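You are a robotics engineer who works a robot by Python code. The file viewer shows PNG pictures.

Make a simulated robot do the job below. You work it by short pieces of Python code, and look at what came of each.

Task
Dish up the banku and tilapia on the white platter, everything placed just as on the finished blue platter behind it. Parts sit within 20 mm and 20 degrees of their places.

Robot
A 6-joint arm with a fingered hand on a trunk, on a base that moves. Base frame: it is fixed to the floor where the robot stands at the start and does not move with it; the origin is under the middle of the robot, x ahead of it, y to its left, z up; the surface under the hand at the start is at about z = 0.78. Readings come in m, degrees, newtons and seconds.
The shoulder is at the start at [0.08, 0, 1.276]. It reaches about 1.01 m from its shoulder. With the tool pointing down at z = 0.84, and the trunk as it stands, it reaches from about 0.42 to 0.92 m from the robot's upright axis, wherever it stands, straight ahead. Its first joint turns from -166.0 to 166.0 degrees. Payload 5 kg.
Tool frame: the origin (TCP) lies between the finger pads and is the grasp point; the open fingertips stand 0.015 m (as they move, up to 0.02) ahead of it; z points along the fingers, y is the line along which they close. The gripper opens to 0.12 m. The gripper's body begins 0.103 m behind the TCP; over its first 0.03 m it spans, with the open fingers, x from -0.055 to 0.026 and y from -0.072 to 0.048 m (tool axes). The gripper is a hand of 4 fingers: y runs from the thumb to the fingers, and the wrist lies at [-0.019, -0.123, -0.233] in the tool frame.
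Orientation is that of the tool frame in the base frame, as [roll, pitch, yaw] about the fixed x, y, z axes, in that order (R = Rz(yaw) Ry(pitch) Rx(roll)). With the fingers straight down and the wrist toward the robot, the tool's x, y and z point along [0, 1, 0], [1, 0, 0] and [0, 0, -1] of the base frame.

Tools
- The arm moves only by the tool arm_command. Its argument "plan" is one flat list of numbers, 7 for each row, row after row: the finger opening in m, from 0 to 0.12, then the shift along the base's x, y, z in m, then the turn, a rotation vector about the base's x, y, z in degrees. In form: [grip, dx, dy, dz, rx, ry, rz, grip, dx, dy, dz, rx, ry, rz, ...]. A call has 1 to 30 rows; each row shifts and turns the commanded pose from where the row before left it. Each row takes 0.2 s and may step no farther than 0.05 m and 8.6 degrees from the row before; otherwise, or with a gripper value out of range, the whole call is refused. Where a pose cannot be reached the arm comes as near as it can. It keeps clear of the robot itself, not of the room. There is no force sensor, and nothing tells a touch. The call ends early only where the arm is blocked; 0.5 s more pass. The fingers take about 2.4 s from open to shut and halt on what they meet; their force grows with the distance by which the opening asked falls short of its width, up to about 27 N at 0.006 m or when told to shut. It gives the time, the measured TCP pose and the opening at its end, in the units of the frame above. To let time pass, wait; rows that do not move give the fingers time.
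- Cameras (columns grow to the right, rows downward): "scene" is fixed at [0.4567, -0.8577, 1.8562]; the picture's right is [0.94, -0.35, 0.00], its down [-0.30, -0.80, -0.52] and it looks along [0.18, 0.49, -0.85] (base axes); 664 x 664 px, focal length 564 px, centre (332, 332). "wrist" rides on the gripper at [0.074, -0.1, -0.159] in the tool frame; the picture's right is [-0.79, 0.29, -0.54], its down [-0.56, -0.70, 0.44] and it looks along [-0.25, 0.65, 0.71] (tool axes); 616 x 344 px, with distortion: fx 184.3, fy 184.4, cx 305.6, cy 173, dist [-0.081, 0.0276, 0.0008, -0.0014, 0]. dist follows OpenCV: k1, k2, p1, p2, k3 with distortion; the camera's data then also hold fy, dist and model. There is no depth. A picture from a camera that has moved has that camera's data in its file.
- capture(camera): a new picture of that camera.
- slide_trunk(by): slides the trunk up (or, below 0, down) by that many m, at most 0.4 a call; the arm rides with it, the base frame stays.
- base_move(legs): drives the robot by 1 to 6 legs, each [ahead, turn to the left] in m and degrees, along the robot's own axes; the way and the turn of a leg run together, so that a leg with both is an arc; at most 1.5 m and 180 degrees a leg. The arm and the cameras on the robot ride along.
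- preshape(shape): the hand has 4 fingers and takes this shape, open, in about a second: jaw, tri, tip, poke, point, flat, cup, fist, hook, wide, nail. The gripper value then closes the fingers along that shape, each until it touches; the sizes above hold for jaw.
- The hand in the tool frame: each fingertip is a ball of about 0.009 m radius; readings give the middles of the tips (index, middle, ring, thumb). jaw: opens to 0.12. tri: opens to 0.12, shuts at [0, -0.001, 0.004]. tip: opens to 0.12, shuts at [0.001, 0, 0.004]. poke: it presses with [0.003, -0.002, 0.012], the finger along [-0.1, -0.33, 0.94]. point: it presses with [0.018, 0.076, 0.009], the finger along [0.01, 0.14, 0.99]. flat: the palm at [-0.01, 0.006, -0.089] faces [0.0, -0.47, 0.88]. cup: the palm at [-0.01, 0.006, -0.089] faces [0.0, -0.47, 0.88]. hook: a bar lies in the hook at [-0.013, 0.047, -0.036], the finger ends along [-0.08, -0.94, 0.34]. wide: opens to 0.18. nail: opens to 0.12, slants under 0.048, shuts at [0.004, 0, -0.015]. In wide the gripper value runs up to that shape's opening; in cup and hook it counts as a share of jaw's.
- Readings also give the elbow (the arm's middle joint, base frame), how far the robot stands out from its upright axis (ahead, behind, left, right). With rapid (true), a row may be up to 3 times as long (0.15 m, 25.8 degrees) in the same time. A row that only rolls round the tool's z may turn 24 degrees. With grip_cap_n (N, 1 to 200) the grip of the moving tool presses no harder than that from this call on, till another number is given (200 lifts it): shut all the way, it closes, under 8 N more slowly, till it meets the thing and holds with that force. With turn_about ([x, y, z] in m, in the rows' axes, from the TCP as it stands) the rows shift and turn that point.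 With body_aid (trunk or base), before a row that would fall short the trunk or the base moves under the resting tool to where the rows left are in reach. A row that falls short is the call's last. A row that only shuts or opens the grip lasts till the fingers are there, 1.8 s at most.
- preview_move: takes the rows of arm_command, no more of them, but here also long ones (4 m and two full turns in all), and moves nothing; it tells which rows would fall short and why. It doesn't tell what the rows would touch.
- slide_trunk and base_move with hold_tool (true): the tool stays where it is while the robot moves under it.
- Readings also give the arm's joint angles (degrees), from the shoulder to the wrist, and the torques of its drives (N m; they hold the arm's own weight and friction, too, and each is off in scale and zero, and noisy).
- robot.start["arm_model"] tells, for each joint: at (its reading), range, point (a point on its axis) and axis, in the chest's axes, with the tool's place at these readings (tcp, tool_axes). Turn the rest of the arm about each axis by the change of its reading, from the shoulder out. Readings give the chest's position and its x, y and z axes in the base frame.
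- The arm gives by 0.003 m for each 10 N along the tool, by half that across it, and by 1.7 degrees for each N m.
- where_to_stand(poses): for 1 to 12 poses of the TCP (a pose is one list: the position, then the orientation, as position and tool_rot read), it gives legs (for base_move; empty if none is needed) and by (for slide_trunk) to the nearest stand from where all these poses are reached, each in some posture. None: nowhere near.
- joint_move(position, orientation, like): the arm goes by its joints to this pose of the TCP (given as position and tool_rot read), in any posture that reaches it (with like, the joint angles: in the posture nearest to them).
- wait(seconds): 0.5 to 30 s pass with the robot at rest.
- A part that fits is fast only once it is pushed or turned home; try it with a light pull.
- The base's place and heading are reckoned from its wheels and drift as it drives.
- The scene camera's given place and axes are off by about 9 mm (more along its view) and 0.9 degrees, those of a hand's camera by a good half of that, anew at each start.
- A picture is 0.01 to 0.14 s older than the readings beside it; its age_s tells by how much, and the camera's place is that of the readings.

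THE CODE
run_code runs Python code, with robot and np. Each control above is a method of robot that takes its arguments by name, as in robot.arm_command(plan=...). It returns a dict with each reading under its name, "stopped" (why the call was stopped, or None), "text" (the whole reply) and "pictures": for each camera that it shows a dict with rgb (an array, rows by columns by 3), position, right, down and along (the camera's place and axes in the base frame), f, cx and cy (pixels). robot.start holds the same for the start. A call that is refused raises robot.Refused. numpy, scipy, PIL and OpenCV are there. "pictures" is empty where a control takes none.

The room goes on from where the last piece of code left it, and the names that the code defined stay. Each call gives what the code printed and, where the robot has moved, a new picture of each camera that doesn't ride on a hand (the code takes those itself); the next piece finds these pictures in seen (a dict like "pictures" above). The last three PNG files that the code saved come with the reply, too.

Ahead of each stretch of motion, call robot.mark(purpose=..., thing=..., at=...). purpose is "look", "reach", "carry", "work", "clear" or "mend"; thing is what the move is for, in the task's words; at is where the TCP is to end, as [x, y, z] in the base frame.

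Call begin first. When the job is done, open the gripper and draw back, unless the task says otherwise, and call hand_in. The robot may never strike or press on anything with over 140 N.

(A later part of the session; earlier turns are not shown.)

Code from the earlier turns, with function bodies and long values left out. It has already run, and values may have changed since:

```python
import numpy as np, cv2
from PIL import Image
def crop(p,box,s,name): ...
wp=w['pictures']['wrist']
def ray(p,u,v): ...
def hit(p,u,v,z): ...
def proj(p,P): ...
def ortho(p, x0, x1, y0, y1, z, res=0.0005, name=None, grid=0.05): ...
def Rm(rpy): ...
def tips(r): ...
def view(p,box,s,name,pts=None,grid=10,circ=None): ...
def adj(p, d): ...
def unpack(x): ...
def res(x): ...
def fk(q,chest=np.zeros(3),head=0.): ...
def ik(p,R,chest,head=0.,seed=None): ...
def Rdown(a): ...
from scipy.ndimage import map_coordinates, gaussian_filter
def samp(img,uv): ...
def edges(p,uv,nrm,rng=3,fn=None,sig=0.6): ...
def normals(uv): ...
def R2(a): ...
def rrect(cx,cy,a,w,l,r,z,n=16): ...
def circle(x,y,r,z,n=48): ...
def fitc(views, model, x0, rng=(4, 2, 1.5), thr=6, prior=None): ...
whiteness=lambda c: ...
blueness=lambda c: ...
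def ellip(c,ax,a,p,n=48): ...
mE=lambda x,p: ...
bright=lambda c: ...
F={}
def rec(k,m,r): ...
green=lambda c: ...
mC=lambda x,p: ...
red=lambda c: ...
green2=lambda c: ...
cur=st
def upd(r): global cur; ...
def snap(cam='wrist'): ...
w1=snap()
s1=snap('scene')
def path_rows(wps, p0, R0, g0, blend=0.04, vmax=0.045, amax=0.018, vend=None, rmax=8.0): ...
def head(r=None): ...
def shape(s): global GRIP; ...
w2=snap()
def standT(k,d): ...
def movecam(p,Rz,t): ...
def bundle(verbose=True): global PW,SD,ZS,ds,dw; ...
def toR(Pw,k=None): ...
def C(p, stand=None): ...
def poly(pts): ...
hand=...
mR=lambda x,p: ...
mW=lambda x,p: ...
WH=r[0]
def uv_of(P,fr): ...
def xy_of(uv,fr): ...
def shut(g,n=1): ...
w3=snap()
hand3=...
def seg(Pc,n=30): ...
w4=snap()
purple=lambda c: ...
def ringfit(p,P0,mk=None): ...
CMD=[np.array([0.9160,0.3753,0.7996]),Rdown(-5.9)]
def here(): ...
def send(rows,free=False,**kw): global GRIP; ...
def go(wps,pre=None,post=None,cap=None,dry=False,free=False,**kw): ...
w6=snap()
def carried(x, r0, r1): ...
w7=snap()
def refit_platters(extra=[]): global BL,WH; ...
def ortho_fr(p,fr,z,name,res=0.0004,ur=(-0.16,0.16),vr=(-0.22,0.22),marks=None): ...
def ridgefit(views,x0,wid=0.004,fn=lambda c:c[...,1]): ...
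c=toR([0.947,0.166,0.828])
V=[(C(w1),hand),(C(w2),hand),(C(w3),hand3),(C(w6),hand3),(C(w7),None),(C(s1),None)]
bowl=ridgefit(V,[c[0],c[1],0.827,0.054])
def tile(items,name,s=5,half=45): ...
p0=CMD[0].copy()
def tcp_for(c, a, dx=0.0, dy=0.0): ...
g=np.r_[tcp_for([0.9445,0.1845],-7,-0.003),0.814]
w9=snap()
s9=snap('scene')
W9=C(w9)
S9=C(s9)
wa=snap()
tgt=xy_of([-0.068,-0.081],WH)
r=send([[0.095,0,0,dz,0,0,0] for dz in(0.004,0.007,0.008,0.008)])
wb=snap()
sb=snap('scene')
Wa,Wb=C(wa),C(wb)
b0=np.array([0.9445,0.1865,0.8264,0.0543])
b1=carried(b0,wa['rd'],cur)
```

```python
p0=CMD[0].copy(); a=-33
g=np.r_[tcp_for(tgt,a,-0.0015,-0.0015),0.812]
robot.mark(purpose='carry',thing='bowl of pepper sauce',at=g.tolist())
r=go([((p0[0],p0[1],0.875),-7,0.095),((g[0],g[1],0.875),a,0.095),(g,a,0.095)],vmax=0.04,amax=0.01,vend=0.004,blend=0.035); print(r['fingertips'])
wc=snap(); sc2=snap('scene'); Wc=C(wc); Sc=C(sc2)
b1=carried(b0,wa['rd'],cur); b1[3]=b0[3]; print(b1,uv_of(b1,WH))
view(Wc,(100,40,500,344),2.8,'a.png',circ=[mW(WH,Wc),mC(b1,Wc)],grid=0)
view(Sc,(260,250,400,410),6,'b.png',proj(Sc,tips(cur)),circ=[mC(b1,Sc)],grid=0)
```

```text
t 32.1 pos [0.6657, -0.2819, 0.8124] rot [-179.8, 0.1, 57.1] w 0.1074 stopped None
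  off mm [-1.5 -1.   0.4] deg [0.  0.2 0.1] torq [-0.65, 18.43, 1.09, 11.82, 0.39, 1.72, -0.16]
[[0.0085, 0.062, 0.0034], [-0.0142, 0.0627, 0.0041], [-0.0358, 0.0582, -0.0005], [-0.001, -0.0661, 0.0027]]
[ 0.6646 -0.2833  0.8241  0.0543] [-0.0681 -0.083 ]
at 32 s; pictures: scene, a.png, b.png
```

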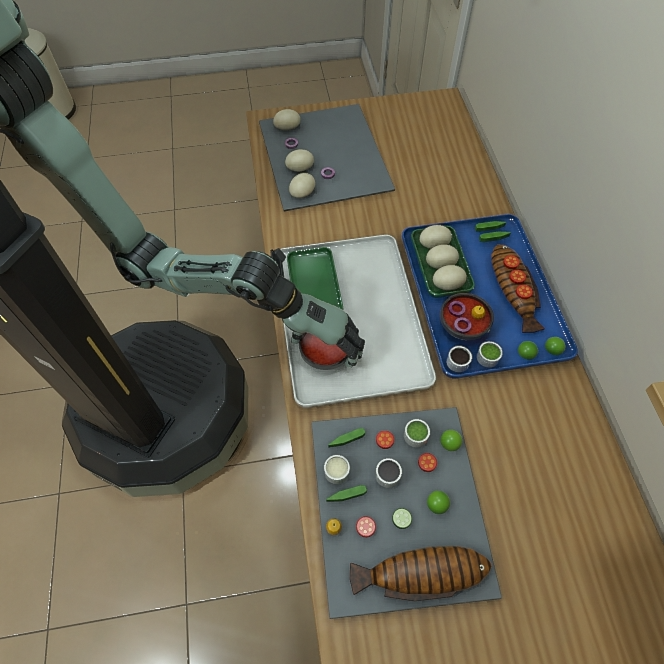

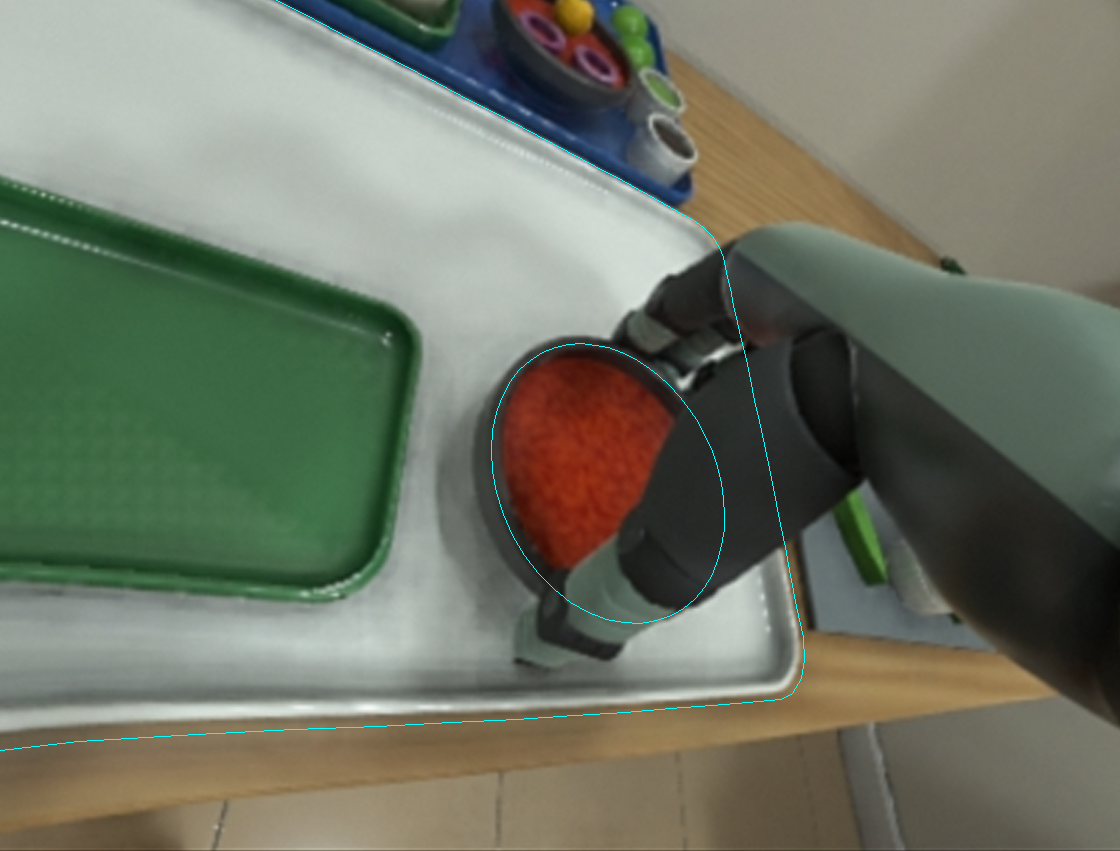

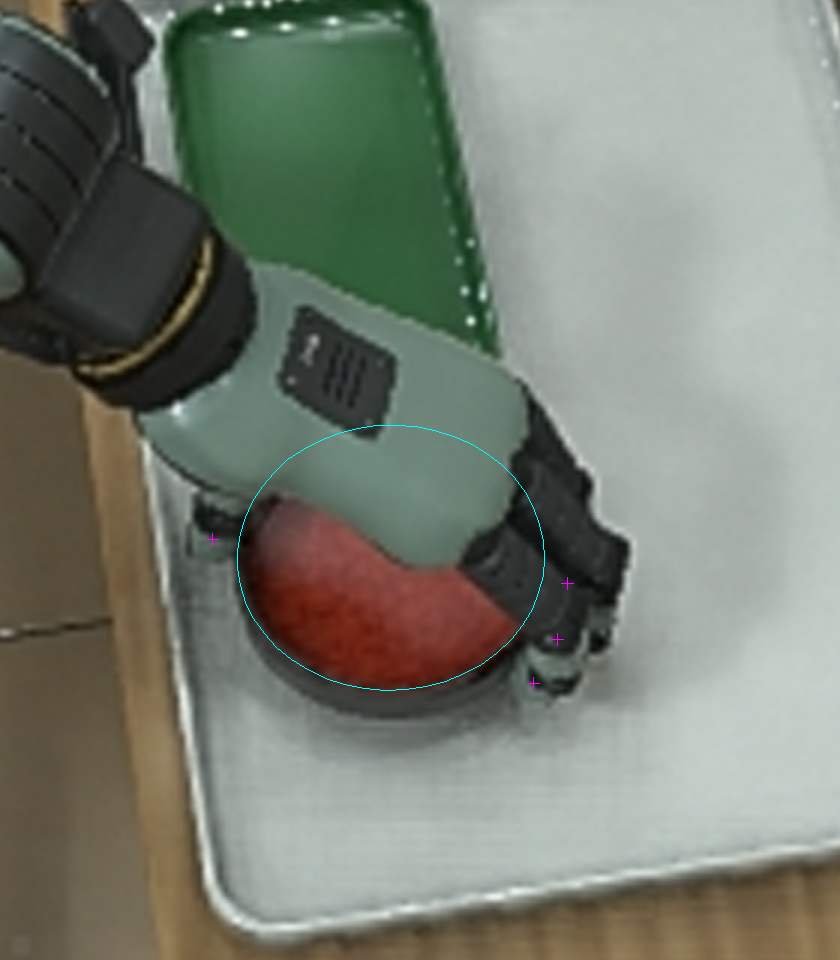

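```python
r=fitc([(Sc,whiteness,lambda uv:(uv[:,1]>335)|(uv[:,0]>300))],mW,WH,prior=[.1,.1,10,.1,.1,.0001]); print('white now',r, fitc([(C(s1),whiteness,lambda uv:(uv[:,1]>335)|(uv[:,0]>300))],mW,WH,prior=[.1,.1,10,.1,.1,.0001]))
BK={}
V={'bk3':[(Sc,None),(C(w1),None),(C(w7),None),(C(wp,0),None)],'bk2':[(Sc,None),(C(w1),None),(C(w6),None),(C(wp,0),None)],'bk1':[(Sc,None),(C(w1),None),(C(w4),None),(C(w6),None)]}
items=[]
for k in V:
    c=toR(F[k][:3])
    r=fitc([(p,bright,mk) for p,mk in V[k]],mE,[c[0],c[1],0.811,F[k][3]+0.8,0.039,0.029,0.025],rng=(6,3,1.5),prior=[.02,.02,.02,40,.01,.01,.01]); BK[k]=r[0]; print(k,r)
    items+=[(p,[mE(r[0],p)]) for p,mk in V[k][:3]]
tile(items,'a.png',2.6,70)
```

```text
white now (array([  0.7477,  -0.2148, -11.2496,   0.2999,   0.4198,   0.7984]), np.float64(0.19425948545201296), 73) (array([  0.7478,  -0.2149, -11.2394,   0.2997,   0.4197,   0.7984]), np.float64(0.2009893598307311), 73)
bk3 (array([ 0.7761,  0.1852,  0.8085, 36.7526,  0.04  ,  0.0299,  0.0243]), np.float64(0.3008112578141594), 133)
bk2 (array([ 0.8006,  0.2766,  0.8082, -9.3354,  0.0387,  0.0318,  0.0239]), np.float64(0.2599369171829087), 124)
bk1 (array([ 0.8215,  0.4468,  0.8087, -6.7847,  0.0381,  0.0286,  0.0258]), np.float64(0.19497280692249674), 183)
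at 32 s; pictures: a.png
```

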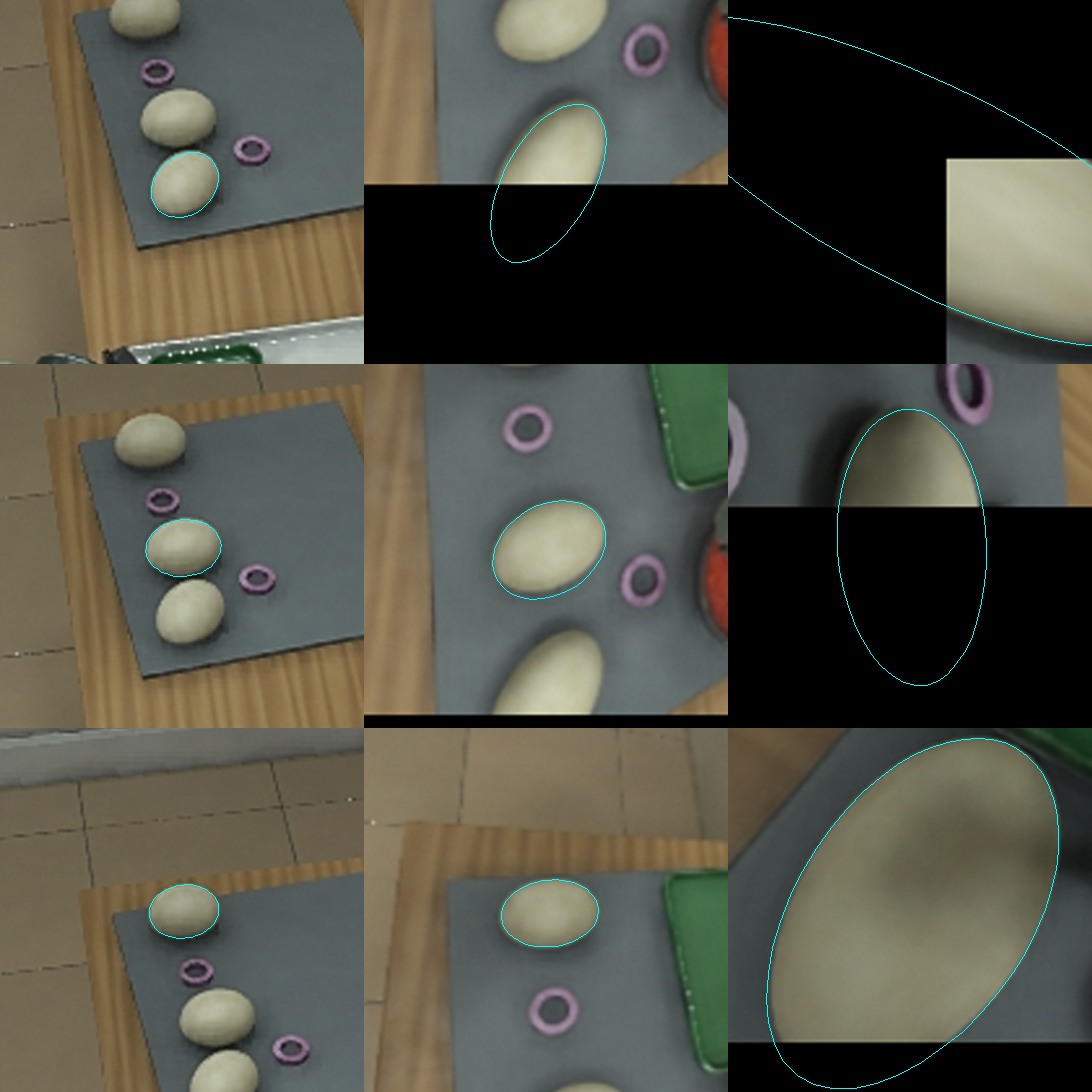

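```python
p0=CMD[0].copy(); a=-33
robot.mark(purpose='clear',thing='bowl of pepper sauce',at=[p0[0],p0[1],0.87])
r=send([[0.128,0,0,0,0,0,0]]); print(r['fingertips'])
b=BK['bk3']; g=np.r_[tcp_for(b,b[3],-0.002),0.816]
robot.mark(purpose='reach',thing='first banku',at=g.tolist())
r=go([((p0[0],p0[1],0.88),a,0.128),((g[0],g[1],0.88),b[3],0.12)],free=True)
shape('tri')
wd=snap(); sd_=snap('scene'); Wd=C(wd); Sd=C(sd_)
r=fitc([(Wd,bright,hand),(Sc,bright,None),(C(w1),bright,None)],mE,b,rng=(5,3,1.5),prior=[.02,.02,.002,40,.002,.002,.002]); print(r)
view(Wd,(100,80,500,344),2.8,'a.png',circ=[mE(b,Wd),mE(r[0],Wd)],grid=0); b3=r[0]
bw=ridgefit([(Sd,None)],[*xy_of([-0.068,-0.082],WH),0.824,0.054]); print(bw)
ortho_fr(Sd,WH,0.824,'b.png');
```

```text
t 33.5 pos [0.6658, -0.282, 0.8122] rot [-179.8, 0.1, 57.1] w 0.1288 stopped None
  off mm [-1.4 -1.1  0.2] deg [0.  0.2 0.1] torq [0.3, 17.11, 1.06, 10.65, 0.35, 1.45, -0.24]
[[0.0081, 0.0729, 0.001], [-0.0158, 0.0726, 0.0034], [-0.0366, 0.0743, -0.0014], [0.0001, -0.0738, -0.0011]]
t 36.9 pos [0.7736, 0.1882, 0.8797] rot [179.9, 0.2, 126.6] w 0.1136 stopped None
  off mm [-1.3  1.4 -0.3] deg [-0.1 -0.2 -0.2] torq [0.31, 14.68, 0.93, 9.47, 0.72, 1.44, -0.15]
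t 37.8 pos [0.7735, 0.1879, 0.8797] rot [179.8, 0.2, 126.6] w 0.1127 stopped None
[[0.0112, 0.0654, 0.0049], [-0.0127, 0.0698, 0.0038], [-0.0316, -0.0094, -0.0592], [0.0002, -0.0699, 0.0016]]
(array([ 0.7763,  0.1887,  0.8071, 30.0746,  0.039 ,  0.0293,  0.0254]), np.float64(0.22370857138953382), 117)
[ 0.6638 -0.2887  0.8213  0.0609]
at 38 s; pictures: scene, a.png, b.png
```

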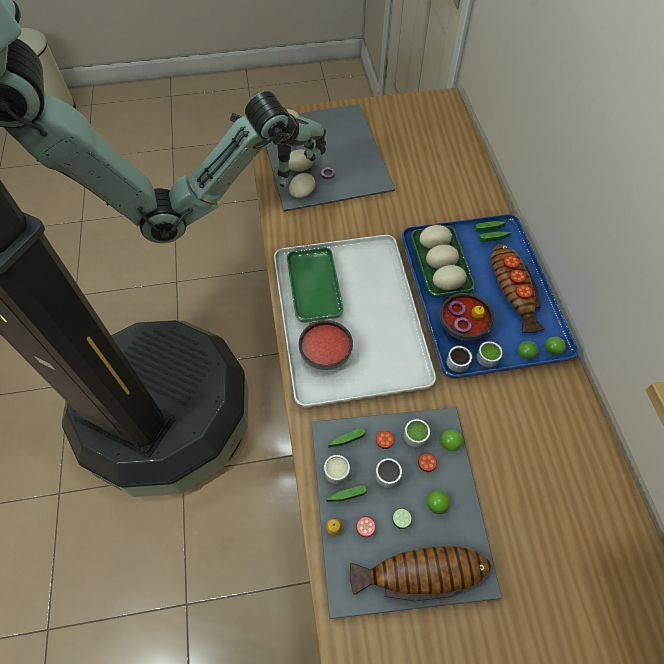

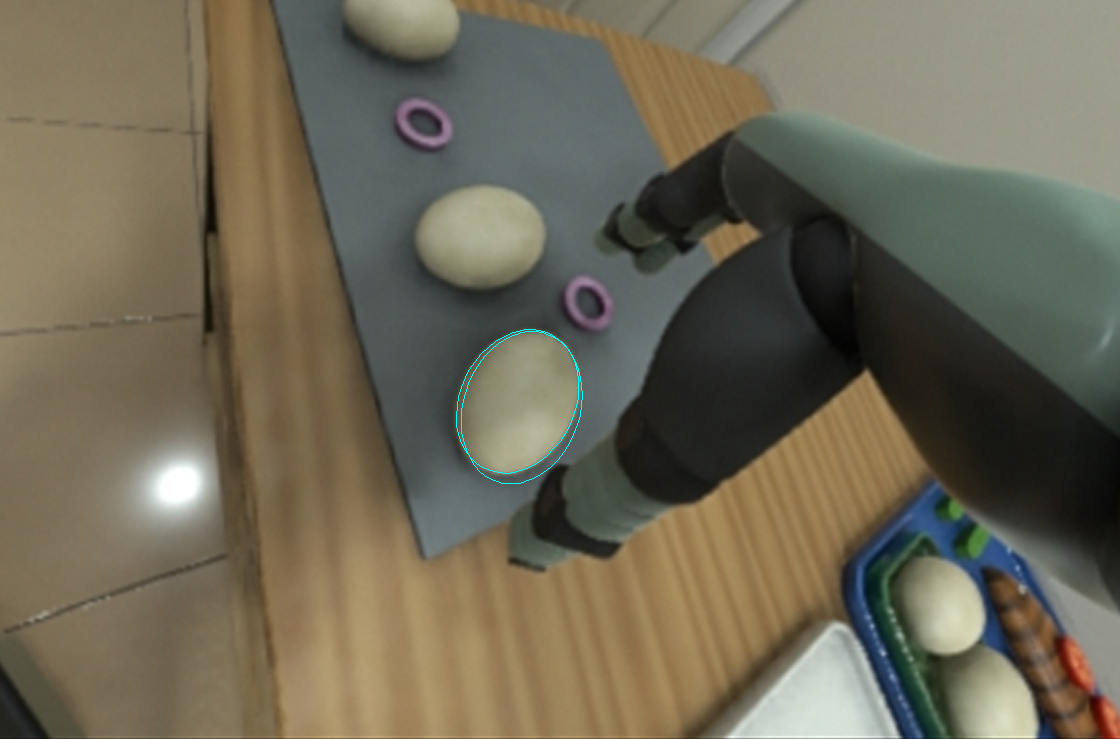

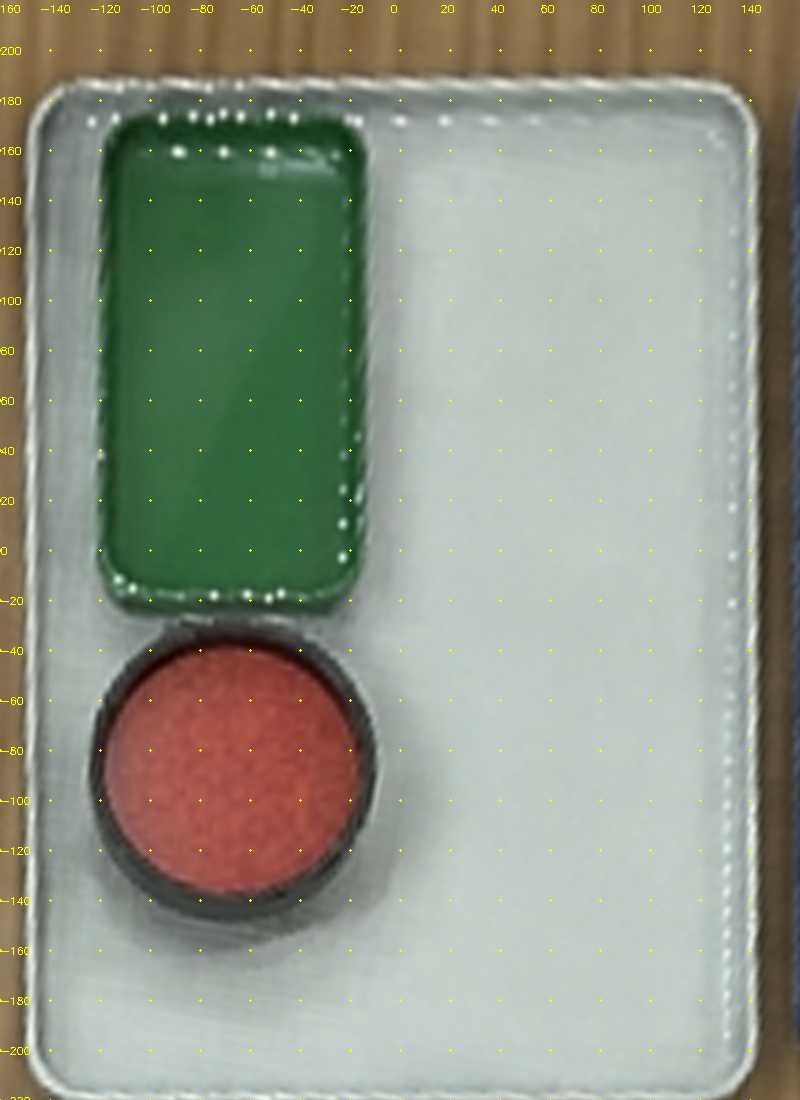

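```python
b=b3; g=np.r_[tcp_for(b,b[3],-0.0005),0.8145]
robot.mark(purpose='reach',thing='first banku',at=g.tolist())
r=go([((g[0],g[1],0.85),b[3],0.104),(g,b[3],0.1)],post=shut(0.06),cap=8,vend=0.007,blend=0.015); print(r['fingertips'],tips(r))
we=snap(); se=snap('scene'); We=C(we)
tile([(We,[mE(b,We)]),(C(se),[mE(b,C(se))])],'a.png',4,70)
```

```text
t 40.9 pos [0.776, 0.1882, 0.815] rot [-179.9, -0.1, 120.0] w 0.069 stopped None
  off mm [-0.1 -0.9  0.5] deg [ 0.   0.1 -0.1] torq [-0.2, 14.42, 0.82, 9.85, 0.36, 1.13, -0.21]
[[0.0106, 0.0434, 0.0045], [-0.0109, 0.0434, 0.0049], [-0.0332, -0.0083, -0.0723], [0.0, -0.0438, 0.0031]] [[0.8083 0.2191 0.8104]
 [0.819  0.2005 0.81  ]
 [0.7856 0.1553 0.8873]
 [0.7381 0.1663 0.812 ]]
at 41 s; pictures: scene, a.png
```

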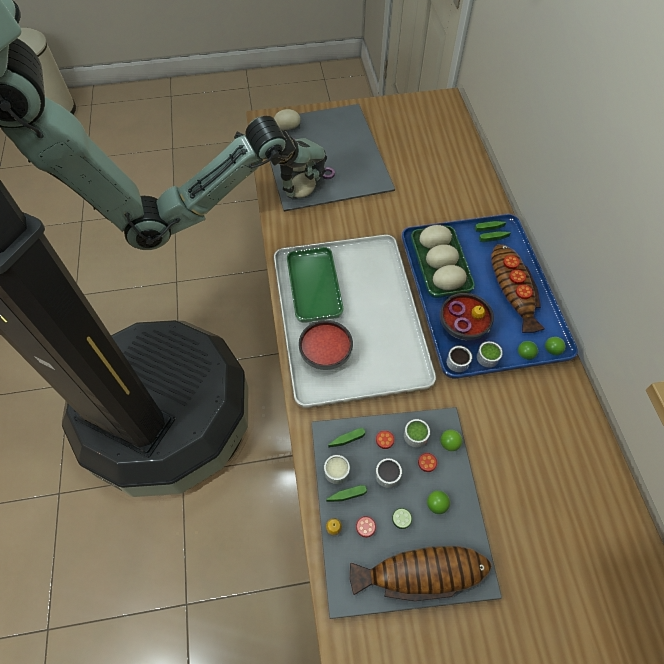

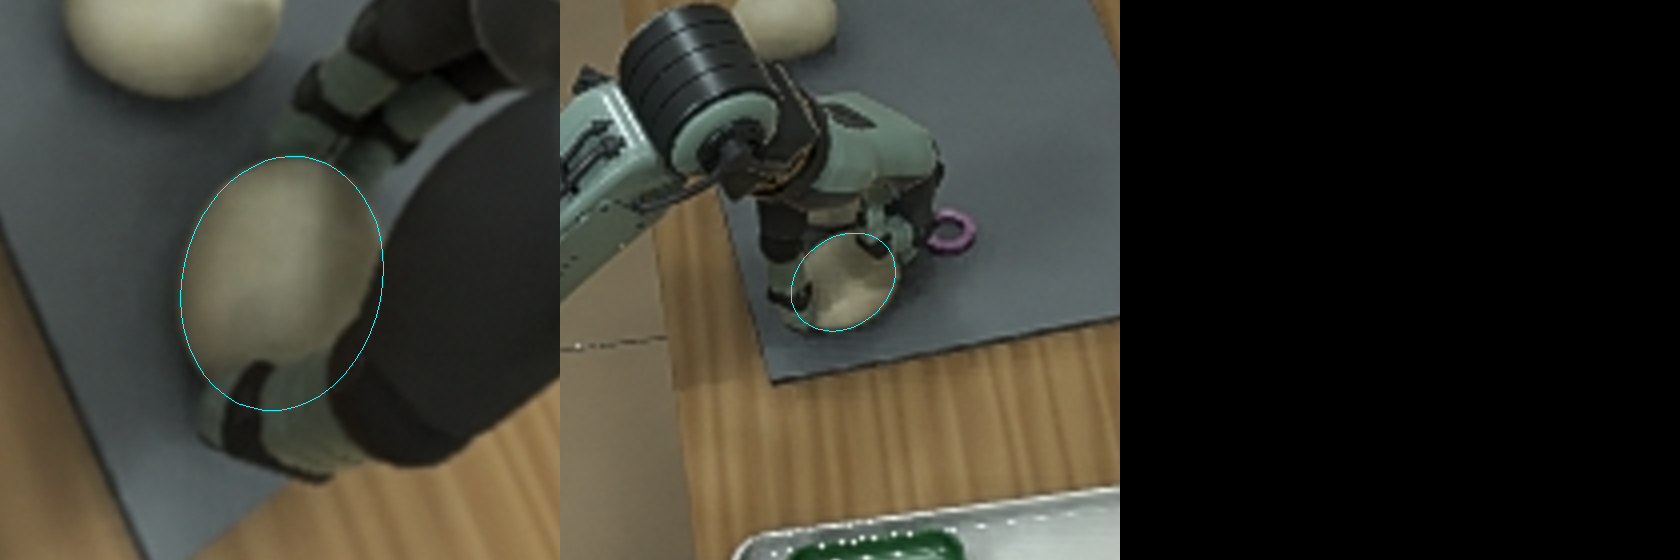

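```python
tgt=xy_of([-0.068,0.155],WH)
robot.mark(purpose='carry',thing='first banku',at=[tgt[0],tgt[1],0.816])
r=send([[0.06,0,0,dz,0,0,0] for dz in(0.004,0.007,0.008,0.009)]); print(r['fingertips'])
wf=snap(); sf=snap('scene'); Wf=C(wf)
b1=carried(b,we['rd'],cur)
tile([(We,[mE(b,We)]),(Wf,[mE(b1,Wf)]),(C(sf),[mE(b1,C(sf))])],'a.png',4,55)
```

```text
t 42.2 pos [0.7752, 0.1883, 0.8437] rot [-180.0, -0.1, 120.0] w 0.0676 stopped None
  off mm [-0.9 -0.8  1.2] deg [ 0.1  0.1 -0.1] torq [-0.43, 14.84, 1.55, 10.32, 0.64, 1.32, -0.11]
[[0.0106, 0.0434, 0.0045], [-0.0109, 0.0434, 0.0049], [-0.0322, -0.0061, -0.0785], [0.0005, -0.044, 0.0049]]
at 42 s; pictures: scene, a.png
```

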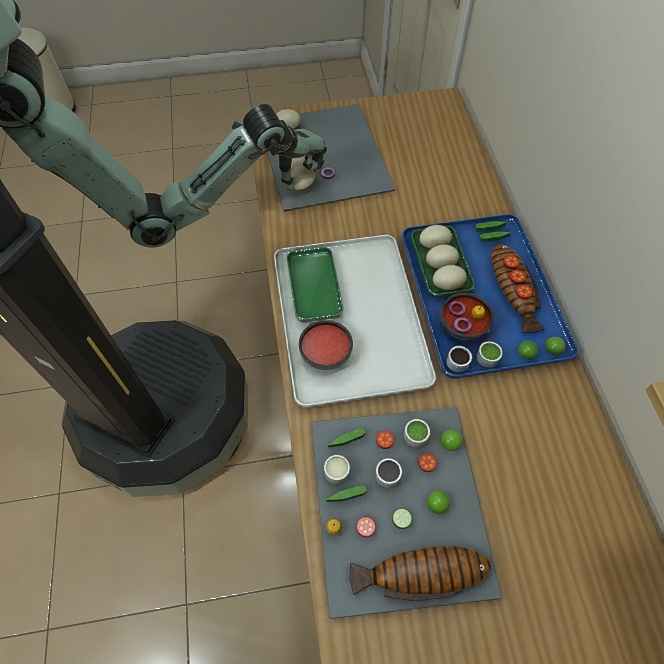

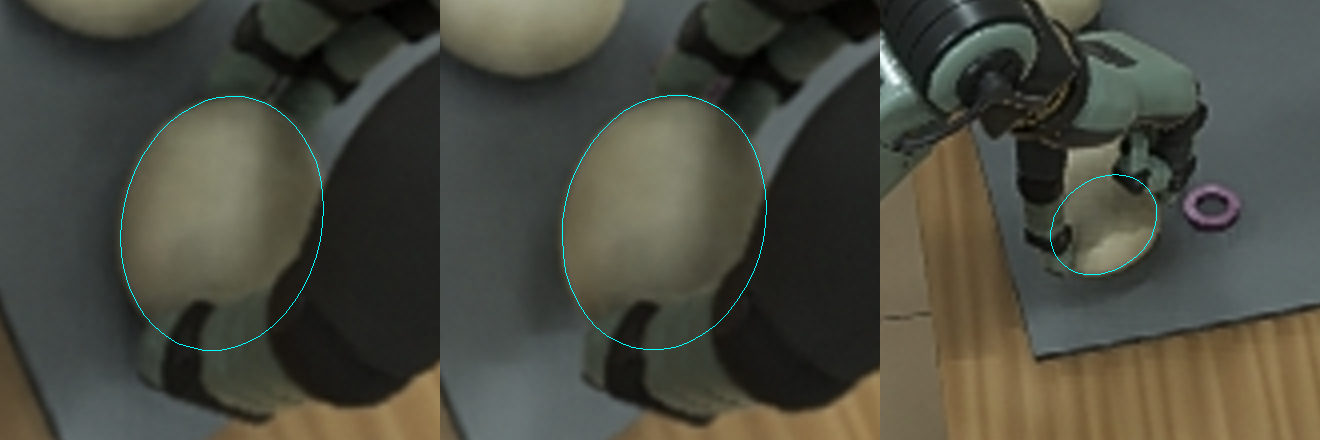

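```python
p0=CMD[0].copy(); a=-11.4
g=np.r_[tcp_for(tgt,a,0,0),0.8163]
robot.mark(purpose='carry',thing='first banku',at=g.tolist())
r=go([((p0[0],p0[1],0.865),b[3],0.06),((g[0],g[1],0.865),a,0.06),(g,a,0.06)],vmax=0.04,amax=0.012,vend=0.005,blend=0.03); print(r['fingertips'])
wg=snap(); sg=snap('scene'); Wg=C(wg); Sg=C(sg)
TR=np.r_[xy_of([-0.0657,0.0925],WH),0.802,-11.8,0.1088,0.199,0.02]
b1=carried(b,we['rd'],cur); print(b1,uv_of(b1,WH))
view(Wg,(140,60,480,344),3,'a.png',circ=[mW(WH,Wg),mE(b1,Wg),mR(TR,Wg)],grid=0)
# next banku, from the views at hand
r=fitc([(Wd,bright,hand),(Sc,bright,None),(C(w1),bright,None)],mE,BK['bk2'],rng=(5,3,1.5),prior=[.02,.02,.002,40,.002,.002,.002]); print(r); b2=r[0]
```

```text
t 45.2 pos [0.7106, -0.0509, 0.8173] rot [-179.7, 0.1, 78.8] w 0.0671 stopped None
  off mm [-0.7 -1.   1. ] deg [-0.   0.3  0.2] torq [-0.02, 11.51, 1.66, 9.52, 0.12, 1.31, -0.21]
[[0.0109, 0.0419, 0.0051], [-0.0109, 0.0434, 0.0049], [-0.0327, -0.005, -0.0777], [0.0005, -0.044, 0.0049]]
[  0.7112  -0.0508   0.8094 -11.1261   0.039    0.0293   0.0254] [-0.068   0.1542]
(array([ 0.8011,  0.2788,  0.8064, -6.5649,  0.0385,  0.029 ,  0.027 ]), np.float64(0.202562677638741), 151)
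at 45 s; pictures: scene, a.png
```

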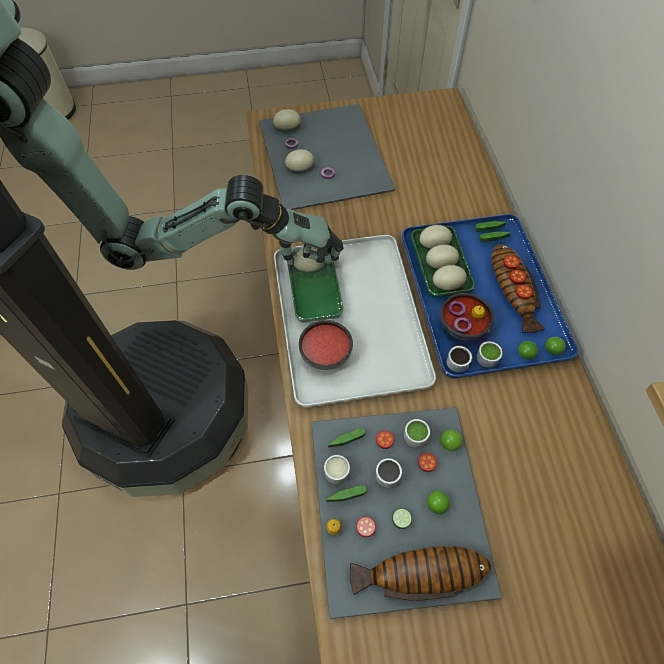

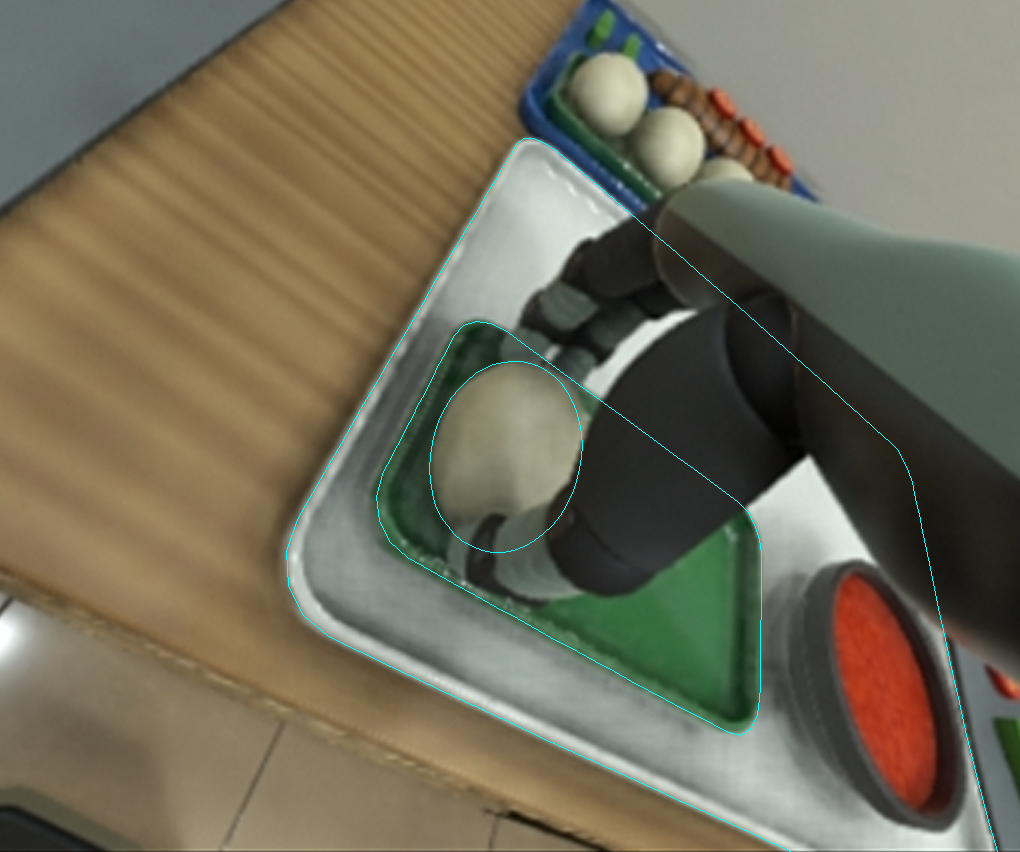

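```python
def release(op,thing,zup,dz=0.,n=1):
    robot.mark(purpose='clear',thing=thing,at=[float(CMD[0][0]),float(CMD[0][1]),zup])
    return send([[op,0,0,dz,0,0,0]]+shut(op,n-1))
def cmdhead(): return np.degrees(np.arctan2(CMD[1][1,1],CMD[1][0,1]))
release(0.086,'first banku',0.87)
p0=CMD[0].copy(); b=b2; g=np.r_[tcp_for(b,b[3],-0.0005),0.814]
robot.mark(purpose='reach',thing='second banku',at=g.tolist())
r=go([((p0[0],p0[1],0.875),cmdhead(),0.09),((g[0],g[1],0.875),b[3],0.1),(g,b[3],0.1)],free=True,vend=0.007,blend=0.03)
wh=snap(); sh=snap('scene'); Wh=C(wh); Sh=C(sh)
x=fitc([(Wh,bright,hand3)],mE,b,rng=(4,3,1.5),prior=[.02,.02,.0005,40,.0005,.0005,.0005]); print(x)
y=fitc([(Sh,bright,None)],mE,b1,rng=(3,1.5),prior=[.02,.02,.0005,40,.001,.001,.001]); print(y,uv_of(y[0],WH))
tile([(Wh,[mE(b,Wh)]),(Sh,[mE(b1,Sh),mR(TR,Sh)])],'a.png',4,60)
```

```text
t 46.9 pos [0.7105, -0.0508, 0.8168] rot [-179.8, 0.1, 78.8] w 0.0868 stopped None
  off mm [-0.8 -0.9  0.5] deg [-0.1  0.2  0.2] torq [-0.35, 12.08, 0.98, 10.75, 0.24, 1.55, -0.15]
t 50.3 pos [0.8014, 0.2788, 0.8146] rot [-179.8, 0.3, 83.1] w 0.0992 stopped None
  off mm [ 0.2 -0.5  0.6] deg [-0.3  0.2 -0.3] torq [0.08, 15.18, 0.32, 10.68, -0.5, 1.53, -0.18]
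(array([  0.806 ,   0.2839,   0.8064, -28.0332,   0.0384,   0.0291,   0.027 ]), np.float64(0.07586377466281269), 19)
(array([  0.7138,  -0.0506,   0.8094, -11.9461,   0.0392,   0.0289,   0.0253]), np.float64(0.13562558030322217), 55) [-0.0654  0.1548]
at 50 s; pictures: scene, a.png
```

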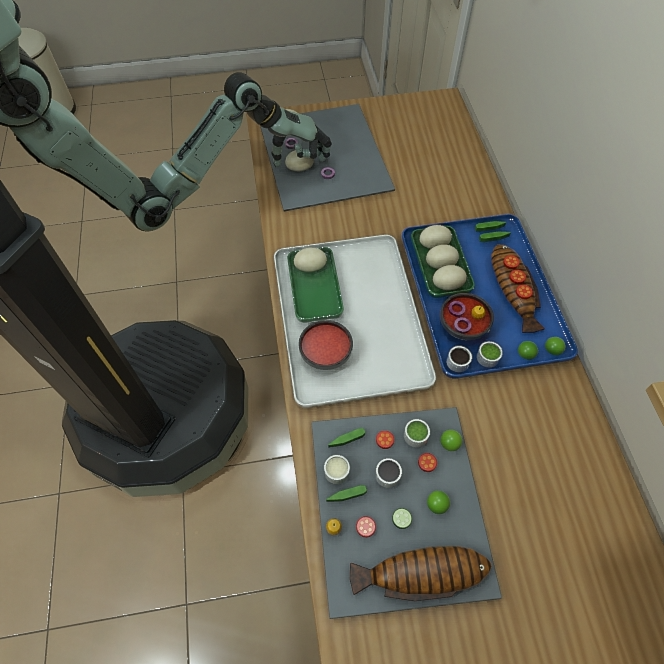

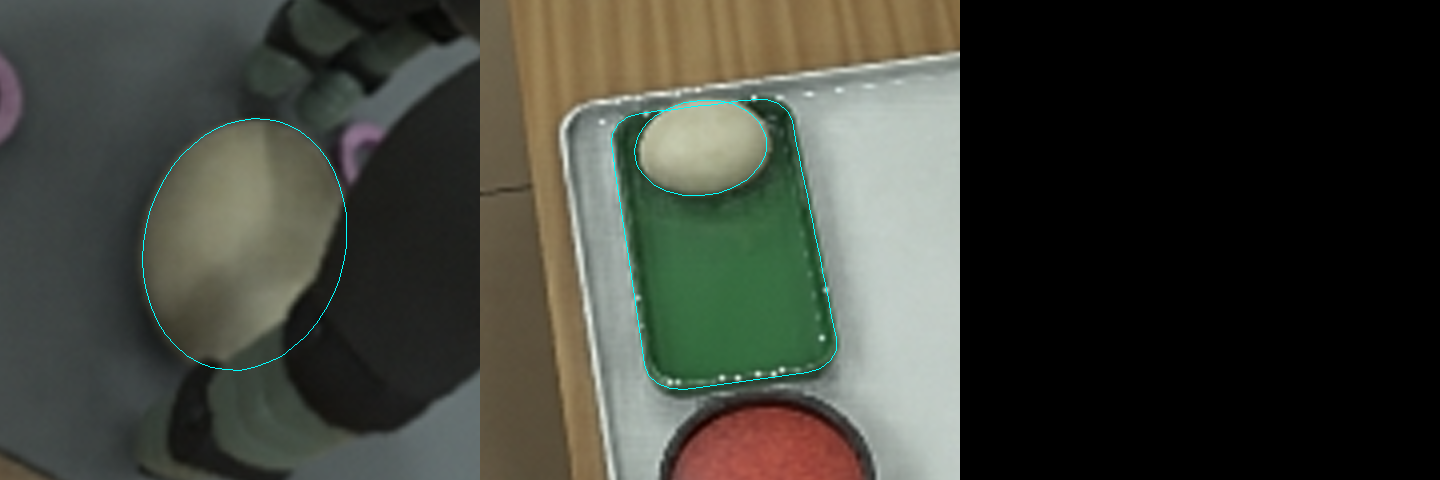

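```python
def grip(op,cap,lo,hi):
    r=send(shut(op),grip_cap_n=cap); print(r['fingertips'])
    assert lo<r['width']<hi, 'width'
    return r
def lift_rows(op,dzs=(0.004,0.008)): return [[op,0,0,dz,0,0,0] for dz in dzs]
r=grip(0.06,8,0.063,0.08); wi=snap()
tgt=xy_of([-0.069,0.0928],WH); p0=CMD[0].copy(); a=-11.4; g=np.r_[tcp_for(tgt,a,0,0),0.8158]
robot.mark(purpose='carry',thing='second banku',at=g.tolist())
r=go([((p0[0],p0[1],0.882),cmdhead(),0.06),((g[0],g[1],0.882),a,0.06),(g,a,0.06)],pre=lift_rows(0.06),vmax=0.04,amax=0.014,vend=0.005,blend=0.03); print(r['fingertips'])
wj=snap(); sj=snap('scene'); Wj=C(wj)
bb=carried(b,wi['rd'],cur); print(bb,uv_of(bb,WH))
view(Wj,(140,60,480,344),3,'a.png',circ=[mW(WH,Wj),mE(bb,Wj),mR(TR,Wj)],grid=0)
```

```text
t 51.8 pos [0.8013, 0.2788, 0.8148] rot [-179.9, 0.2, 83.1] w 0.0663 stopped None
  off mm [ 0.1 -0.3  0.6] deg [-0.2  0.1 -0.3] torq [-0.01, 14.81, 0.74, 11.22, -0.67, 1.6, -0.15]
[[0.0112, 0.0405, 0.005], [-0.0112, 0.0424, 0.0048], [-0.0329, -0.0092, -0.0707], [-0.0001, -0.045, 0.0045]]
t 56.5 pos [0.6985, -0.113, 0.8173] rot [-179.8, 0.3, 78.8] w 0.0672 stopped None
  off mm [ 0.3 -2.3  1.5] deg [-0.3  0.3  0.2] torq [-0.84, 12.32, 0.19, 9.28, 0.37, 1.18, -0.22]
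[[0.0107, 0.0405, 0.0052], [-0.0122, 0.042, 0.0052], [-0.0329, -0.0048, -0.0782], [-0.0001, -0.045, 0.0045]]
[  0.6983  -0.113    0.8089 -10.8656   0.0385   0.029    0.027 ] [-0.0684  0.0906]
at 57 s; pictures: scene, a.png
```

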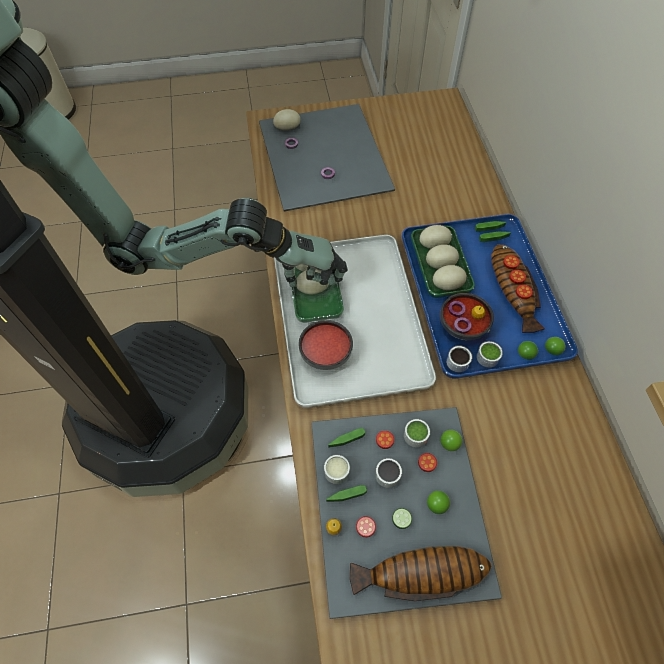

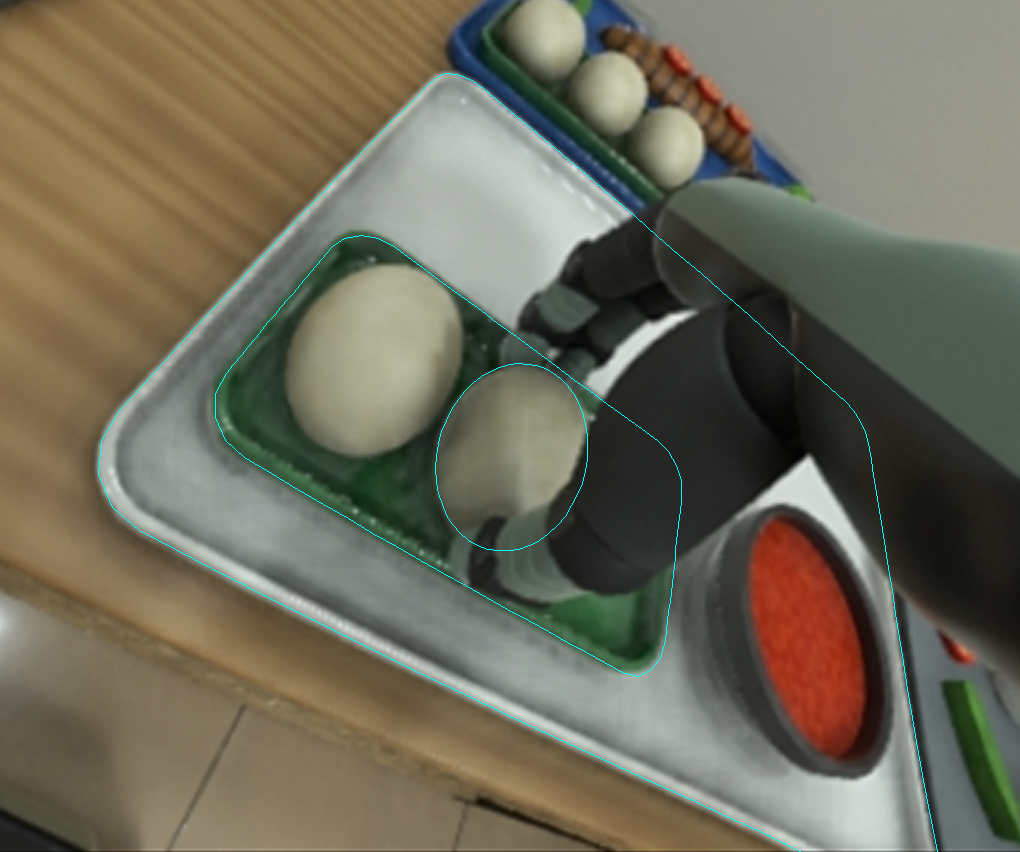

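```python
release(0.086,'second banku',0.87)
p0=CMD[0].copy(); b=BK['bk1']; g=np.r_[tcp_for(b,b[3],-0.0005),0.814]
robot.mark(purpose='reach',thing='third banku',at=g.tolist())
r=go([((p0[0],p0[1],0.882),cmdhead(),0.09),((g[0],g[1],0.875),b[3],0.1),(g,b[3],0.1)],free=True,vend=0.007,blend=0.03)
wh=snap(); sh=snap('scene'); Wh=C(wh); Sh=C(sh)
y=fitc([(Sh,bright,lambda uv:uv[:,1]>275)],mE,bb,rng=(3,1.5),prior=[.02,.02,.0005,40,.001,.001,.001]); print(y,uv_of(y[0],WH))
tile([(Wh,[mE(b,Wh)]),(Sh,[mE(b1,Sh),mE(y[0],Sh),mR(TR,Sh)])],'a.png',4,60)
```

```text
t 58.2 pos [0.6972, -0.1118, 0.8164] rot [179.9, 0.1, 78.8] w 0.0867 stopped None
  off mm [-1.  -1.1  0.6] deg [-0.1 -0.1  0.2] torq [0.12, 12.98, 1.77, 10.45, 0.42, 1.73, -0.18]
t 62.6 pos [0.8201, 0.4476, 0.813] rot [-179.9, 0.1, 83.1] w 0.0987 stopped None
  off mm [-1.4  0.3 -1. ] deg [-0.1  0.1 -0.1] torq [0.38, 20.42, 0.82, 11.65, -0.9, 1.47, -0.17]
(array([  0.6968,  -0.1132,   0.8089, -12.1845,   0.0388,   0.0284,   0.0267]), np.float64(0.11503899347954727), 39) [-0.0698  0.0901]
at 63 s; pictures: scene, a.png
```

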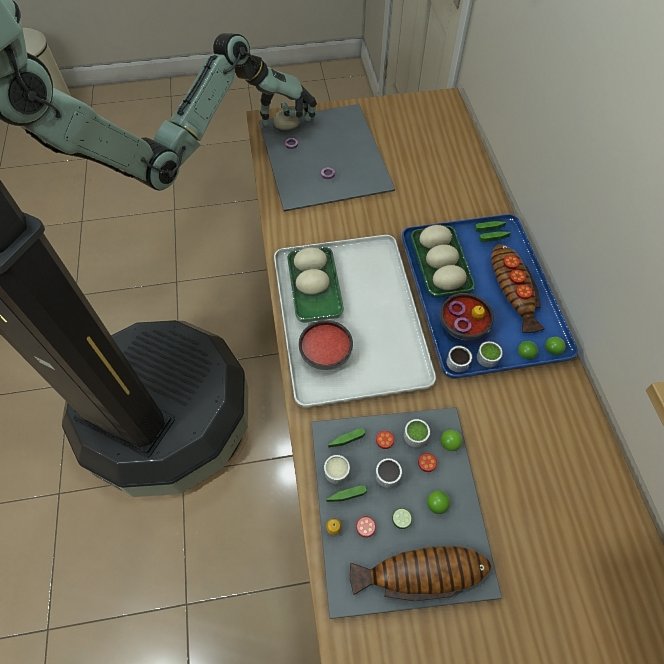

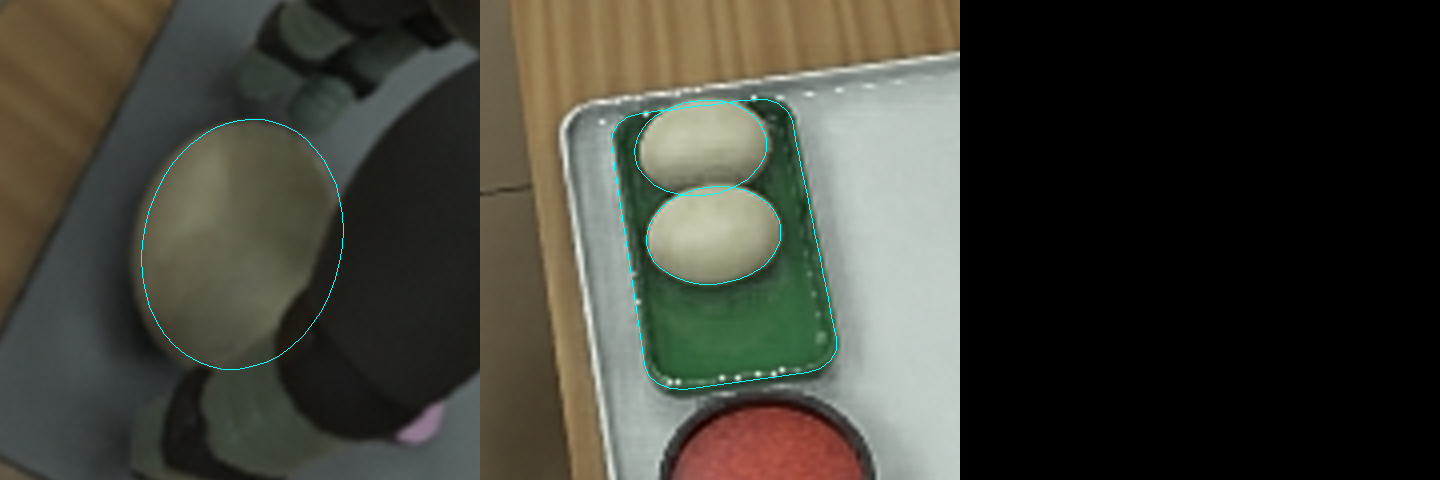

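```python
r=send([[0.09,0,0.0015,0,0,0,0],[0.06,0,0,0,0,0,0]],grip_cap_n=8); print(r['fingertips']); assert 0.063<r['width']<0.08
wi=snap()
tgt=xy_of([-0.069,0.0298],WH); p0=CMD[0].copy(); a=-11.4; g=np.r_[tcp_for(tgt,a,0,0),0.8158]
robot.mark(purpose='carry',thing='third banku',at=g.tolist())
r=go([((p0[0],p0[1],0.885),cmdhead(),0.06),((g[0],g[1],0.885),a,0.06),(g,a,0.06)],pre=lift_rows(0.06),vmax=0.045,amax=0.014,vend=0.005,blend=0.03); print(r['fingertips'])
wj=snap(); sj=snap('scene'); Wj=C(wj)
b=BK['bk1'].copy(); b[:2]=wi['rd']['position'][:2]
bb=carried(b,wi['rd'],cur); print(bb,uv_of(bb,WH))
view(Wj,(140,60,480,344),3,'a.png',circ=[mW(WH,Wj),mE(bb,Wj),mR(TR,Wj)],grid=0)
for k in('ringA','ringB'):
    for nm,p in (('s',C(sj)),('w1',C(w1)),('w4',C(w4)),('w9',C(w9)),('wd',C(wd)),('wh',Wh)):
        P0=toR(PW[k]); uv=proj(p,P0)
        if not(0<uv[0]<616 and 0<uv[1]<344) or (nm[0]=='w' and not hand(np.array([uv]))[0]): continue
        x,c=ringfit(p,P0); print(k,nm,x)
```

```text
t 64.3 pos [0.822, 0.4483, 0.8139] rot [-179.9, 0.1, 83.1] w 0.0677 stopped None
  off mm [ 0.9 -0.6  0.2] deg [-0.1  0.1 -0.1] torq [-0.16, 19.88, 1.41, 10.23, -0.8, 1.21, -0.3]
[[0.0107, 0.0422, 0.0046], [-0.0121, 0.0441, 0.0047], [-0.0329, -0.0084, -0.0711], [0.0013, -0.043, 0.0034]]
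t 69.8 pos [0.6865, -0.1745, 0.8168] rot [-179.6, 0.2, 78.4] w 0.0666 stopped None
  off mm [ 0.7 -2.   1. ] deg [-0.1  0.4 -0.2] torq [-0.37, 13.64, 0.63, 9.66, 0.52, 1.13, -0.16]
[[0.0114, 0.042, 0.005], [-0.0121, 0.0441, 0.0047], [-0.0332, -0.0054, -0.0777], [0.0002, -0.0429, 0.0037]]
[  0.6865  -0.1745   0.8116 -11.4859   0.0381   0.0286   0.0258] [-0.068  0.028]
ringA s (array([0.8081, 0.3692, 0.0183]), np.float64(0.10702505173205265), 48)
ringA w1 (array([0.8078, 0.3689, 0.018 ]), np.float64(0.14999274803013266), 48)
ringA w4 (array([0.8083, 0.3679, 0.018 ]), np.float64(0.18791784885383941), 31)
ringA wd (array([0.8074, 0.369 , 0.0181]), np.float64(0.19017418010958606), 48)
ringB s (array([0.8613, 0.2233, 0.0184]), np.float64(0.18144075013224115), 48)
ringB w1 (array([0.8608, 0.2224, 0.018 ]), np.float64(0.1981496633121296), 48)
ringB w4 (array([0.8611, 0.222 , 0.0178]), np.float64(0.20213659250776556), 48)
ringB w9 (array([0.8605, 0.2206, 0.0181]), np.float64(0.19453189553487682), 45)
ringB wd (array([0.8608, 0.2223, 0.0183]), np.float64(0.10822854332989724), 48)
ringB wh (array([0.8605, 0.2227, 0.018 ]), np.float64(0.3815435627939293), 48)
at 70 s; pictures: scene, a.png
```

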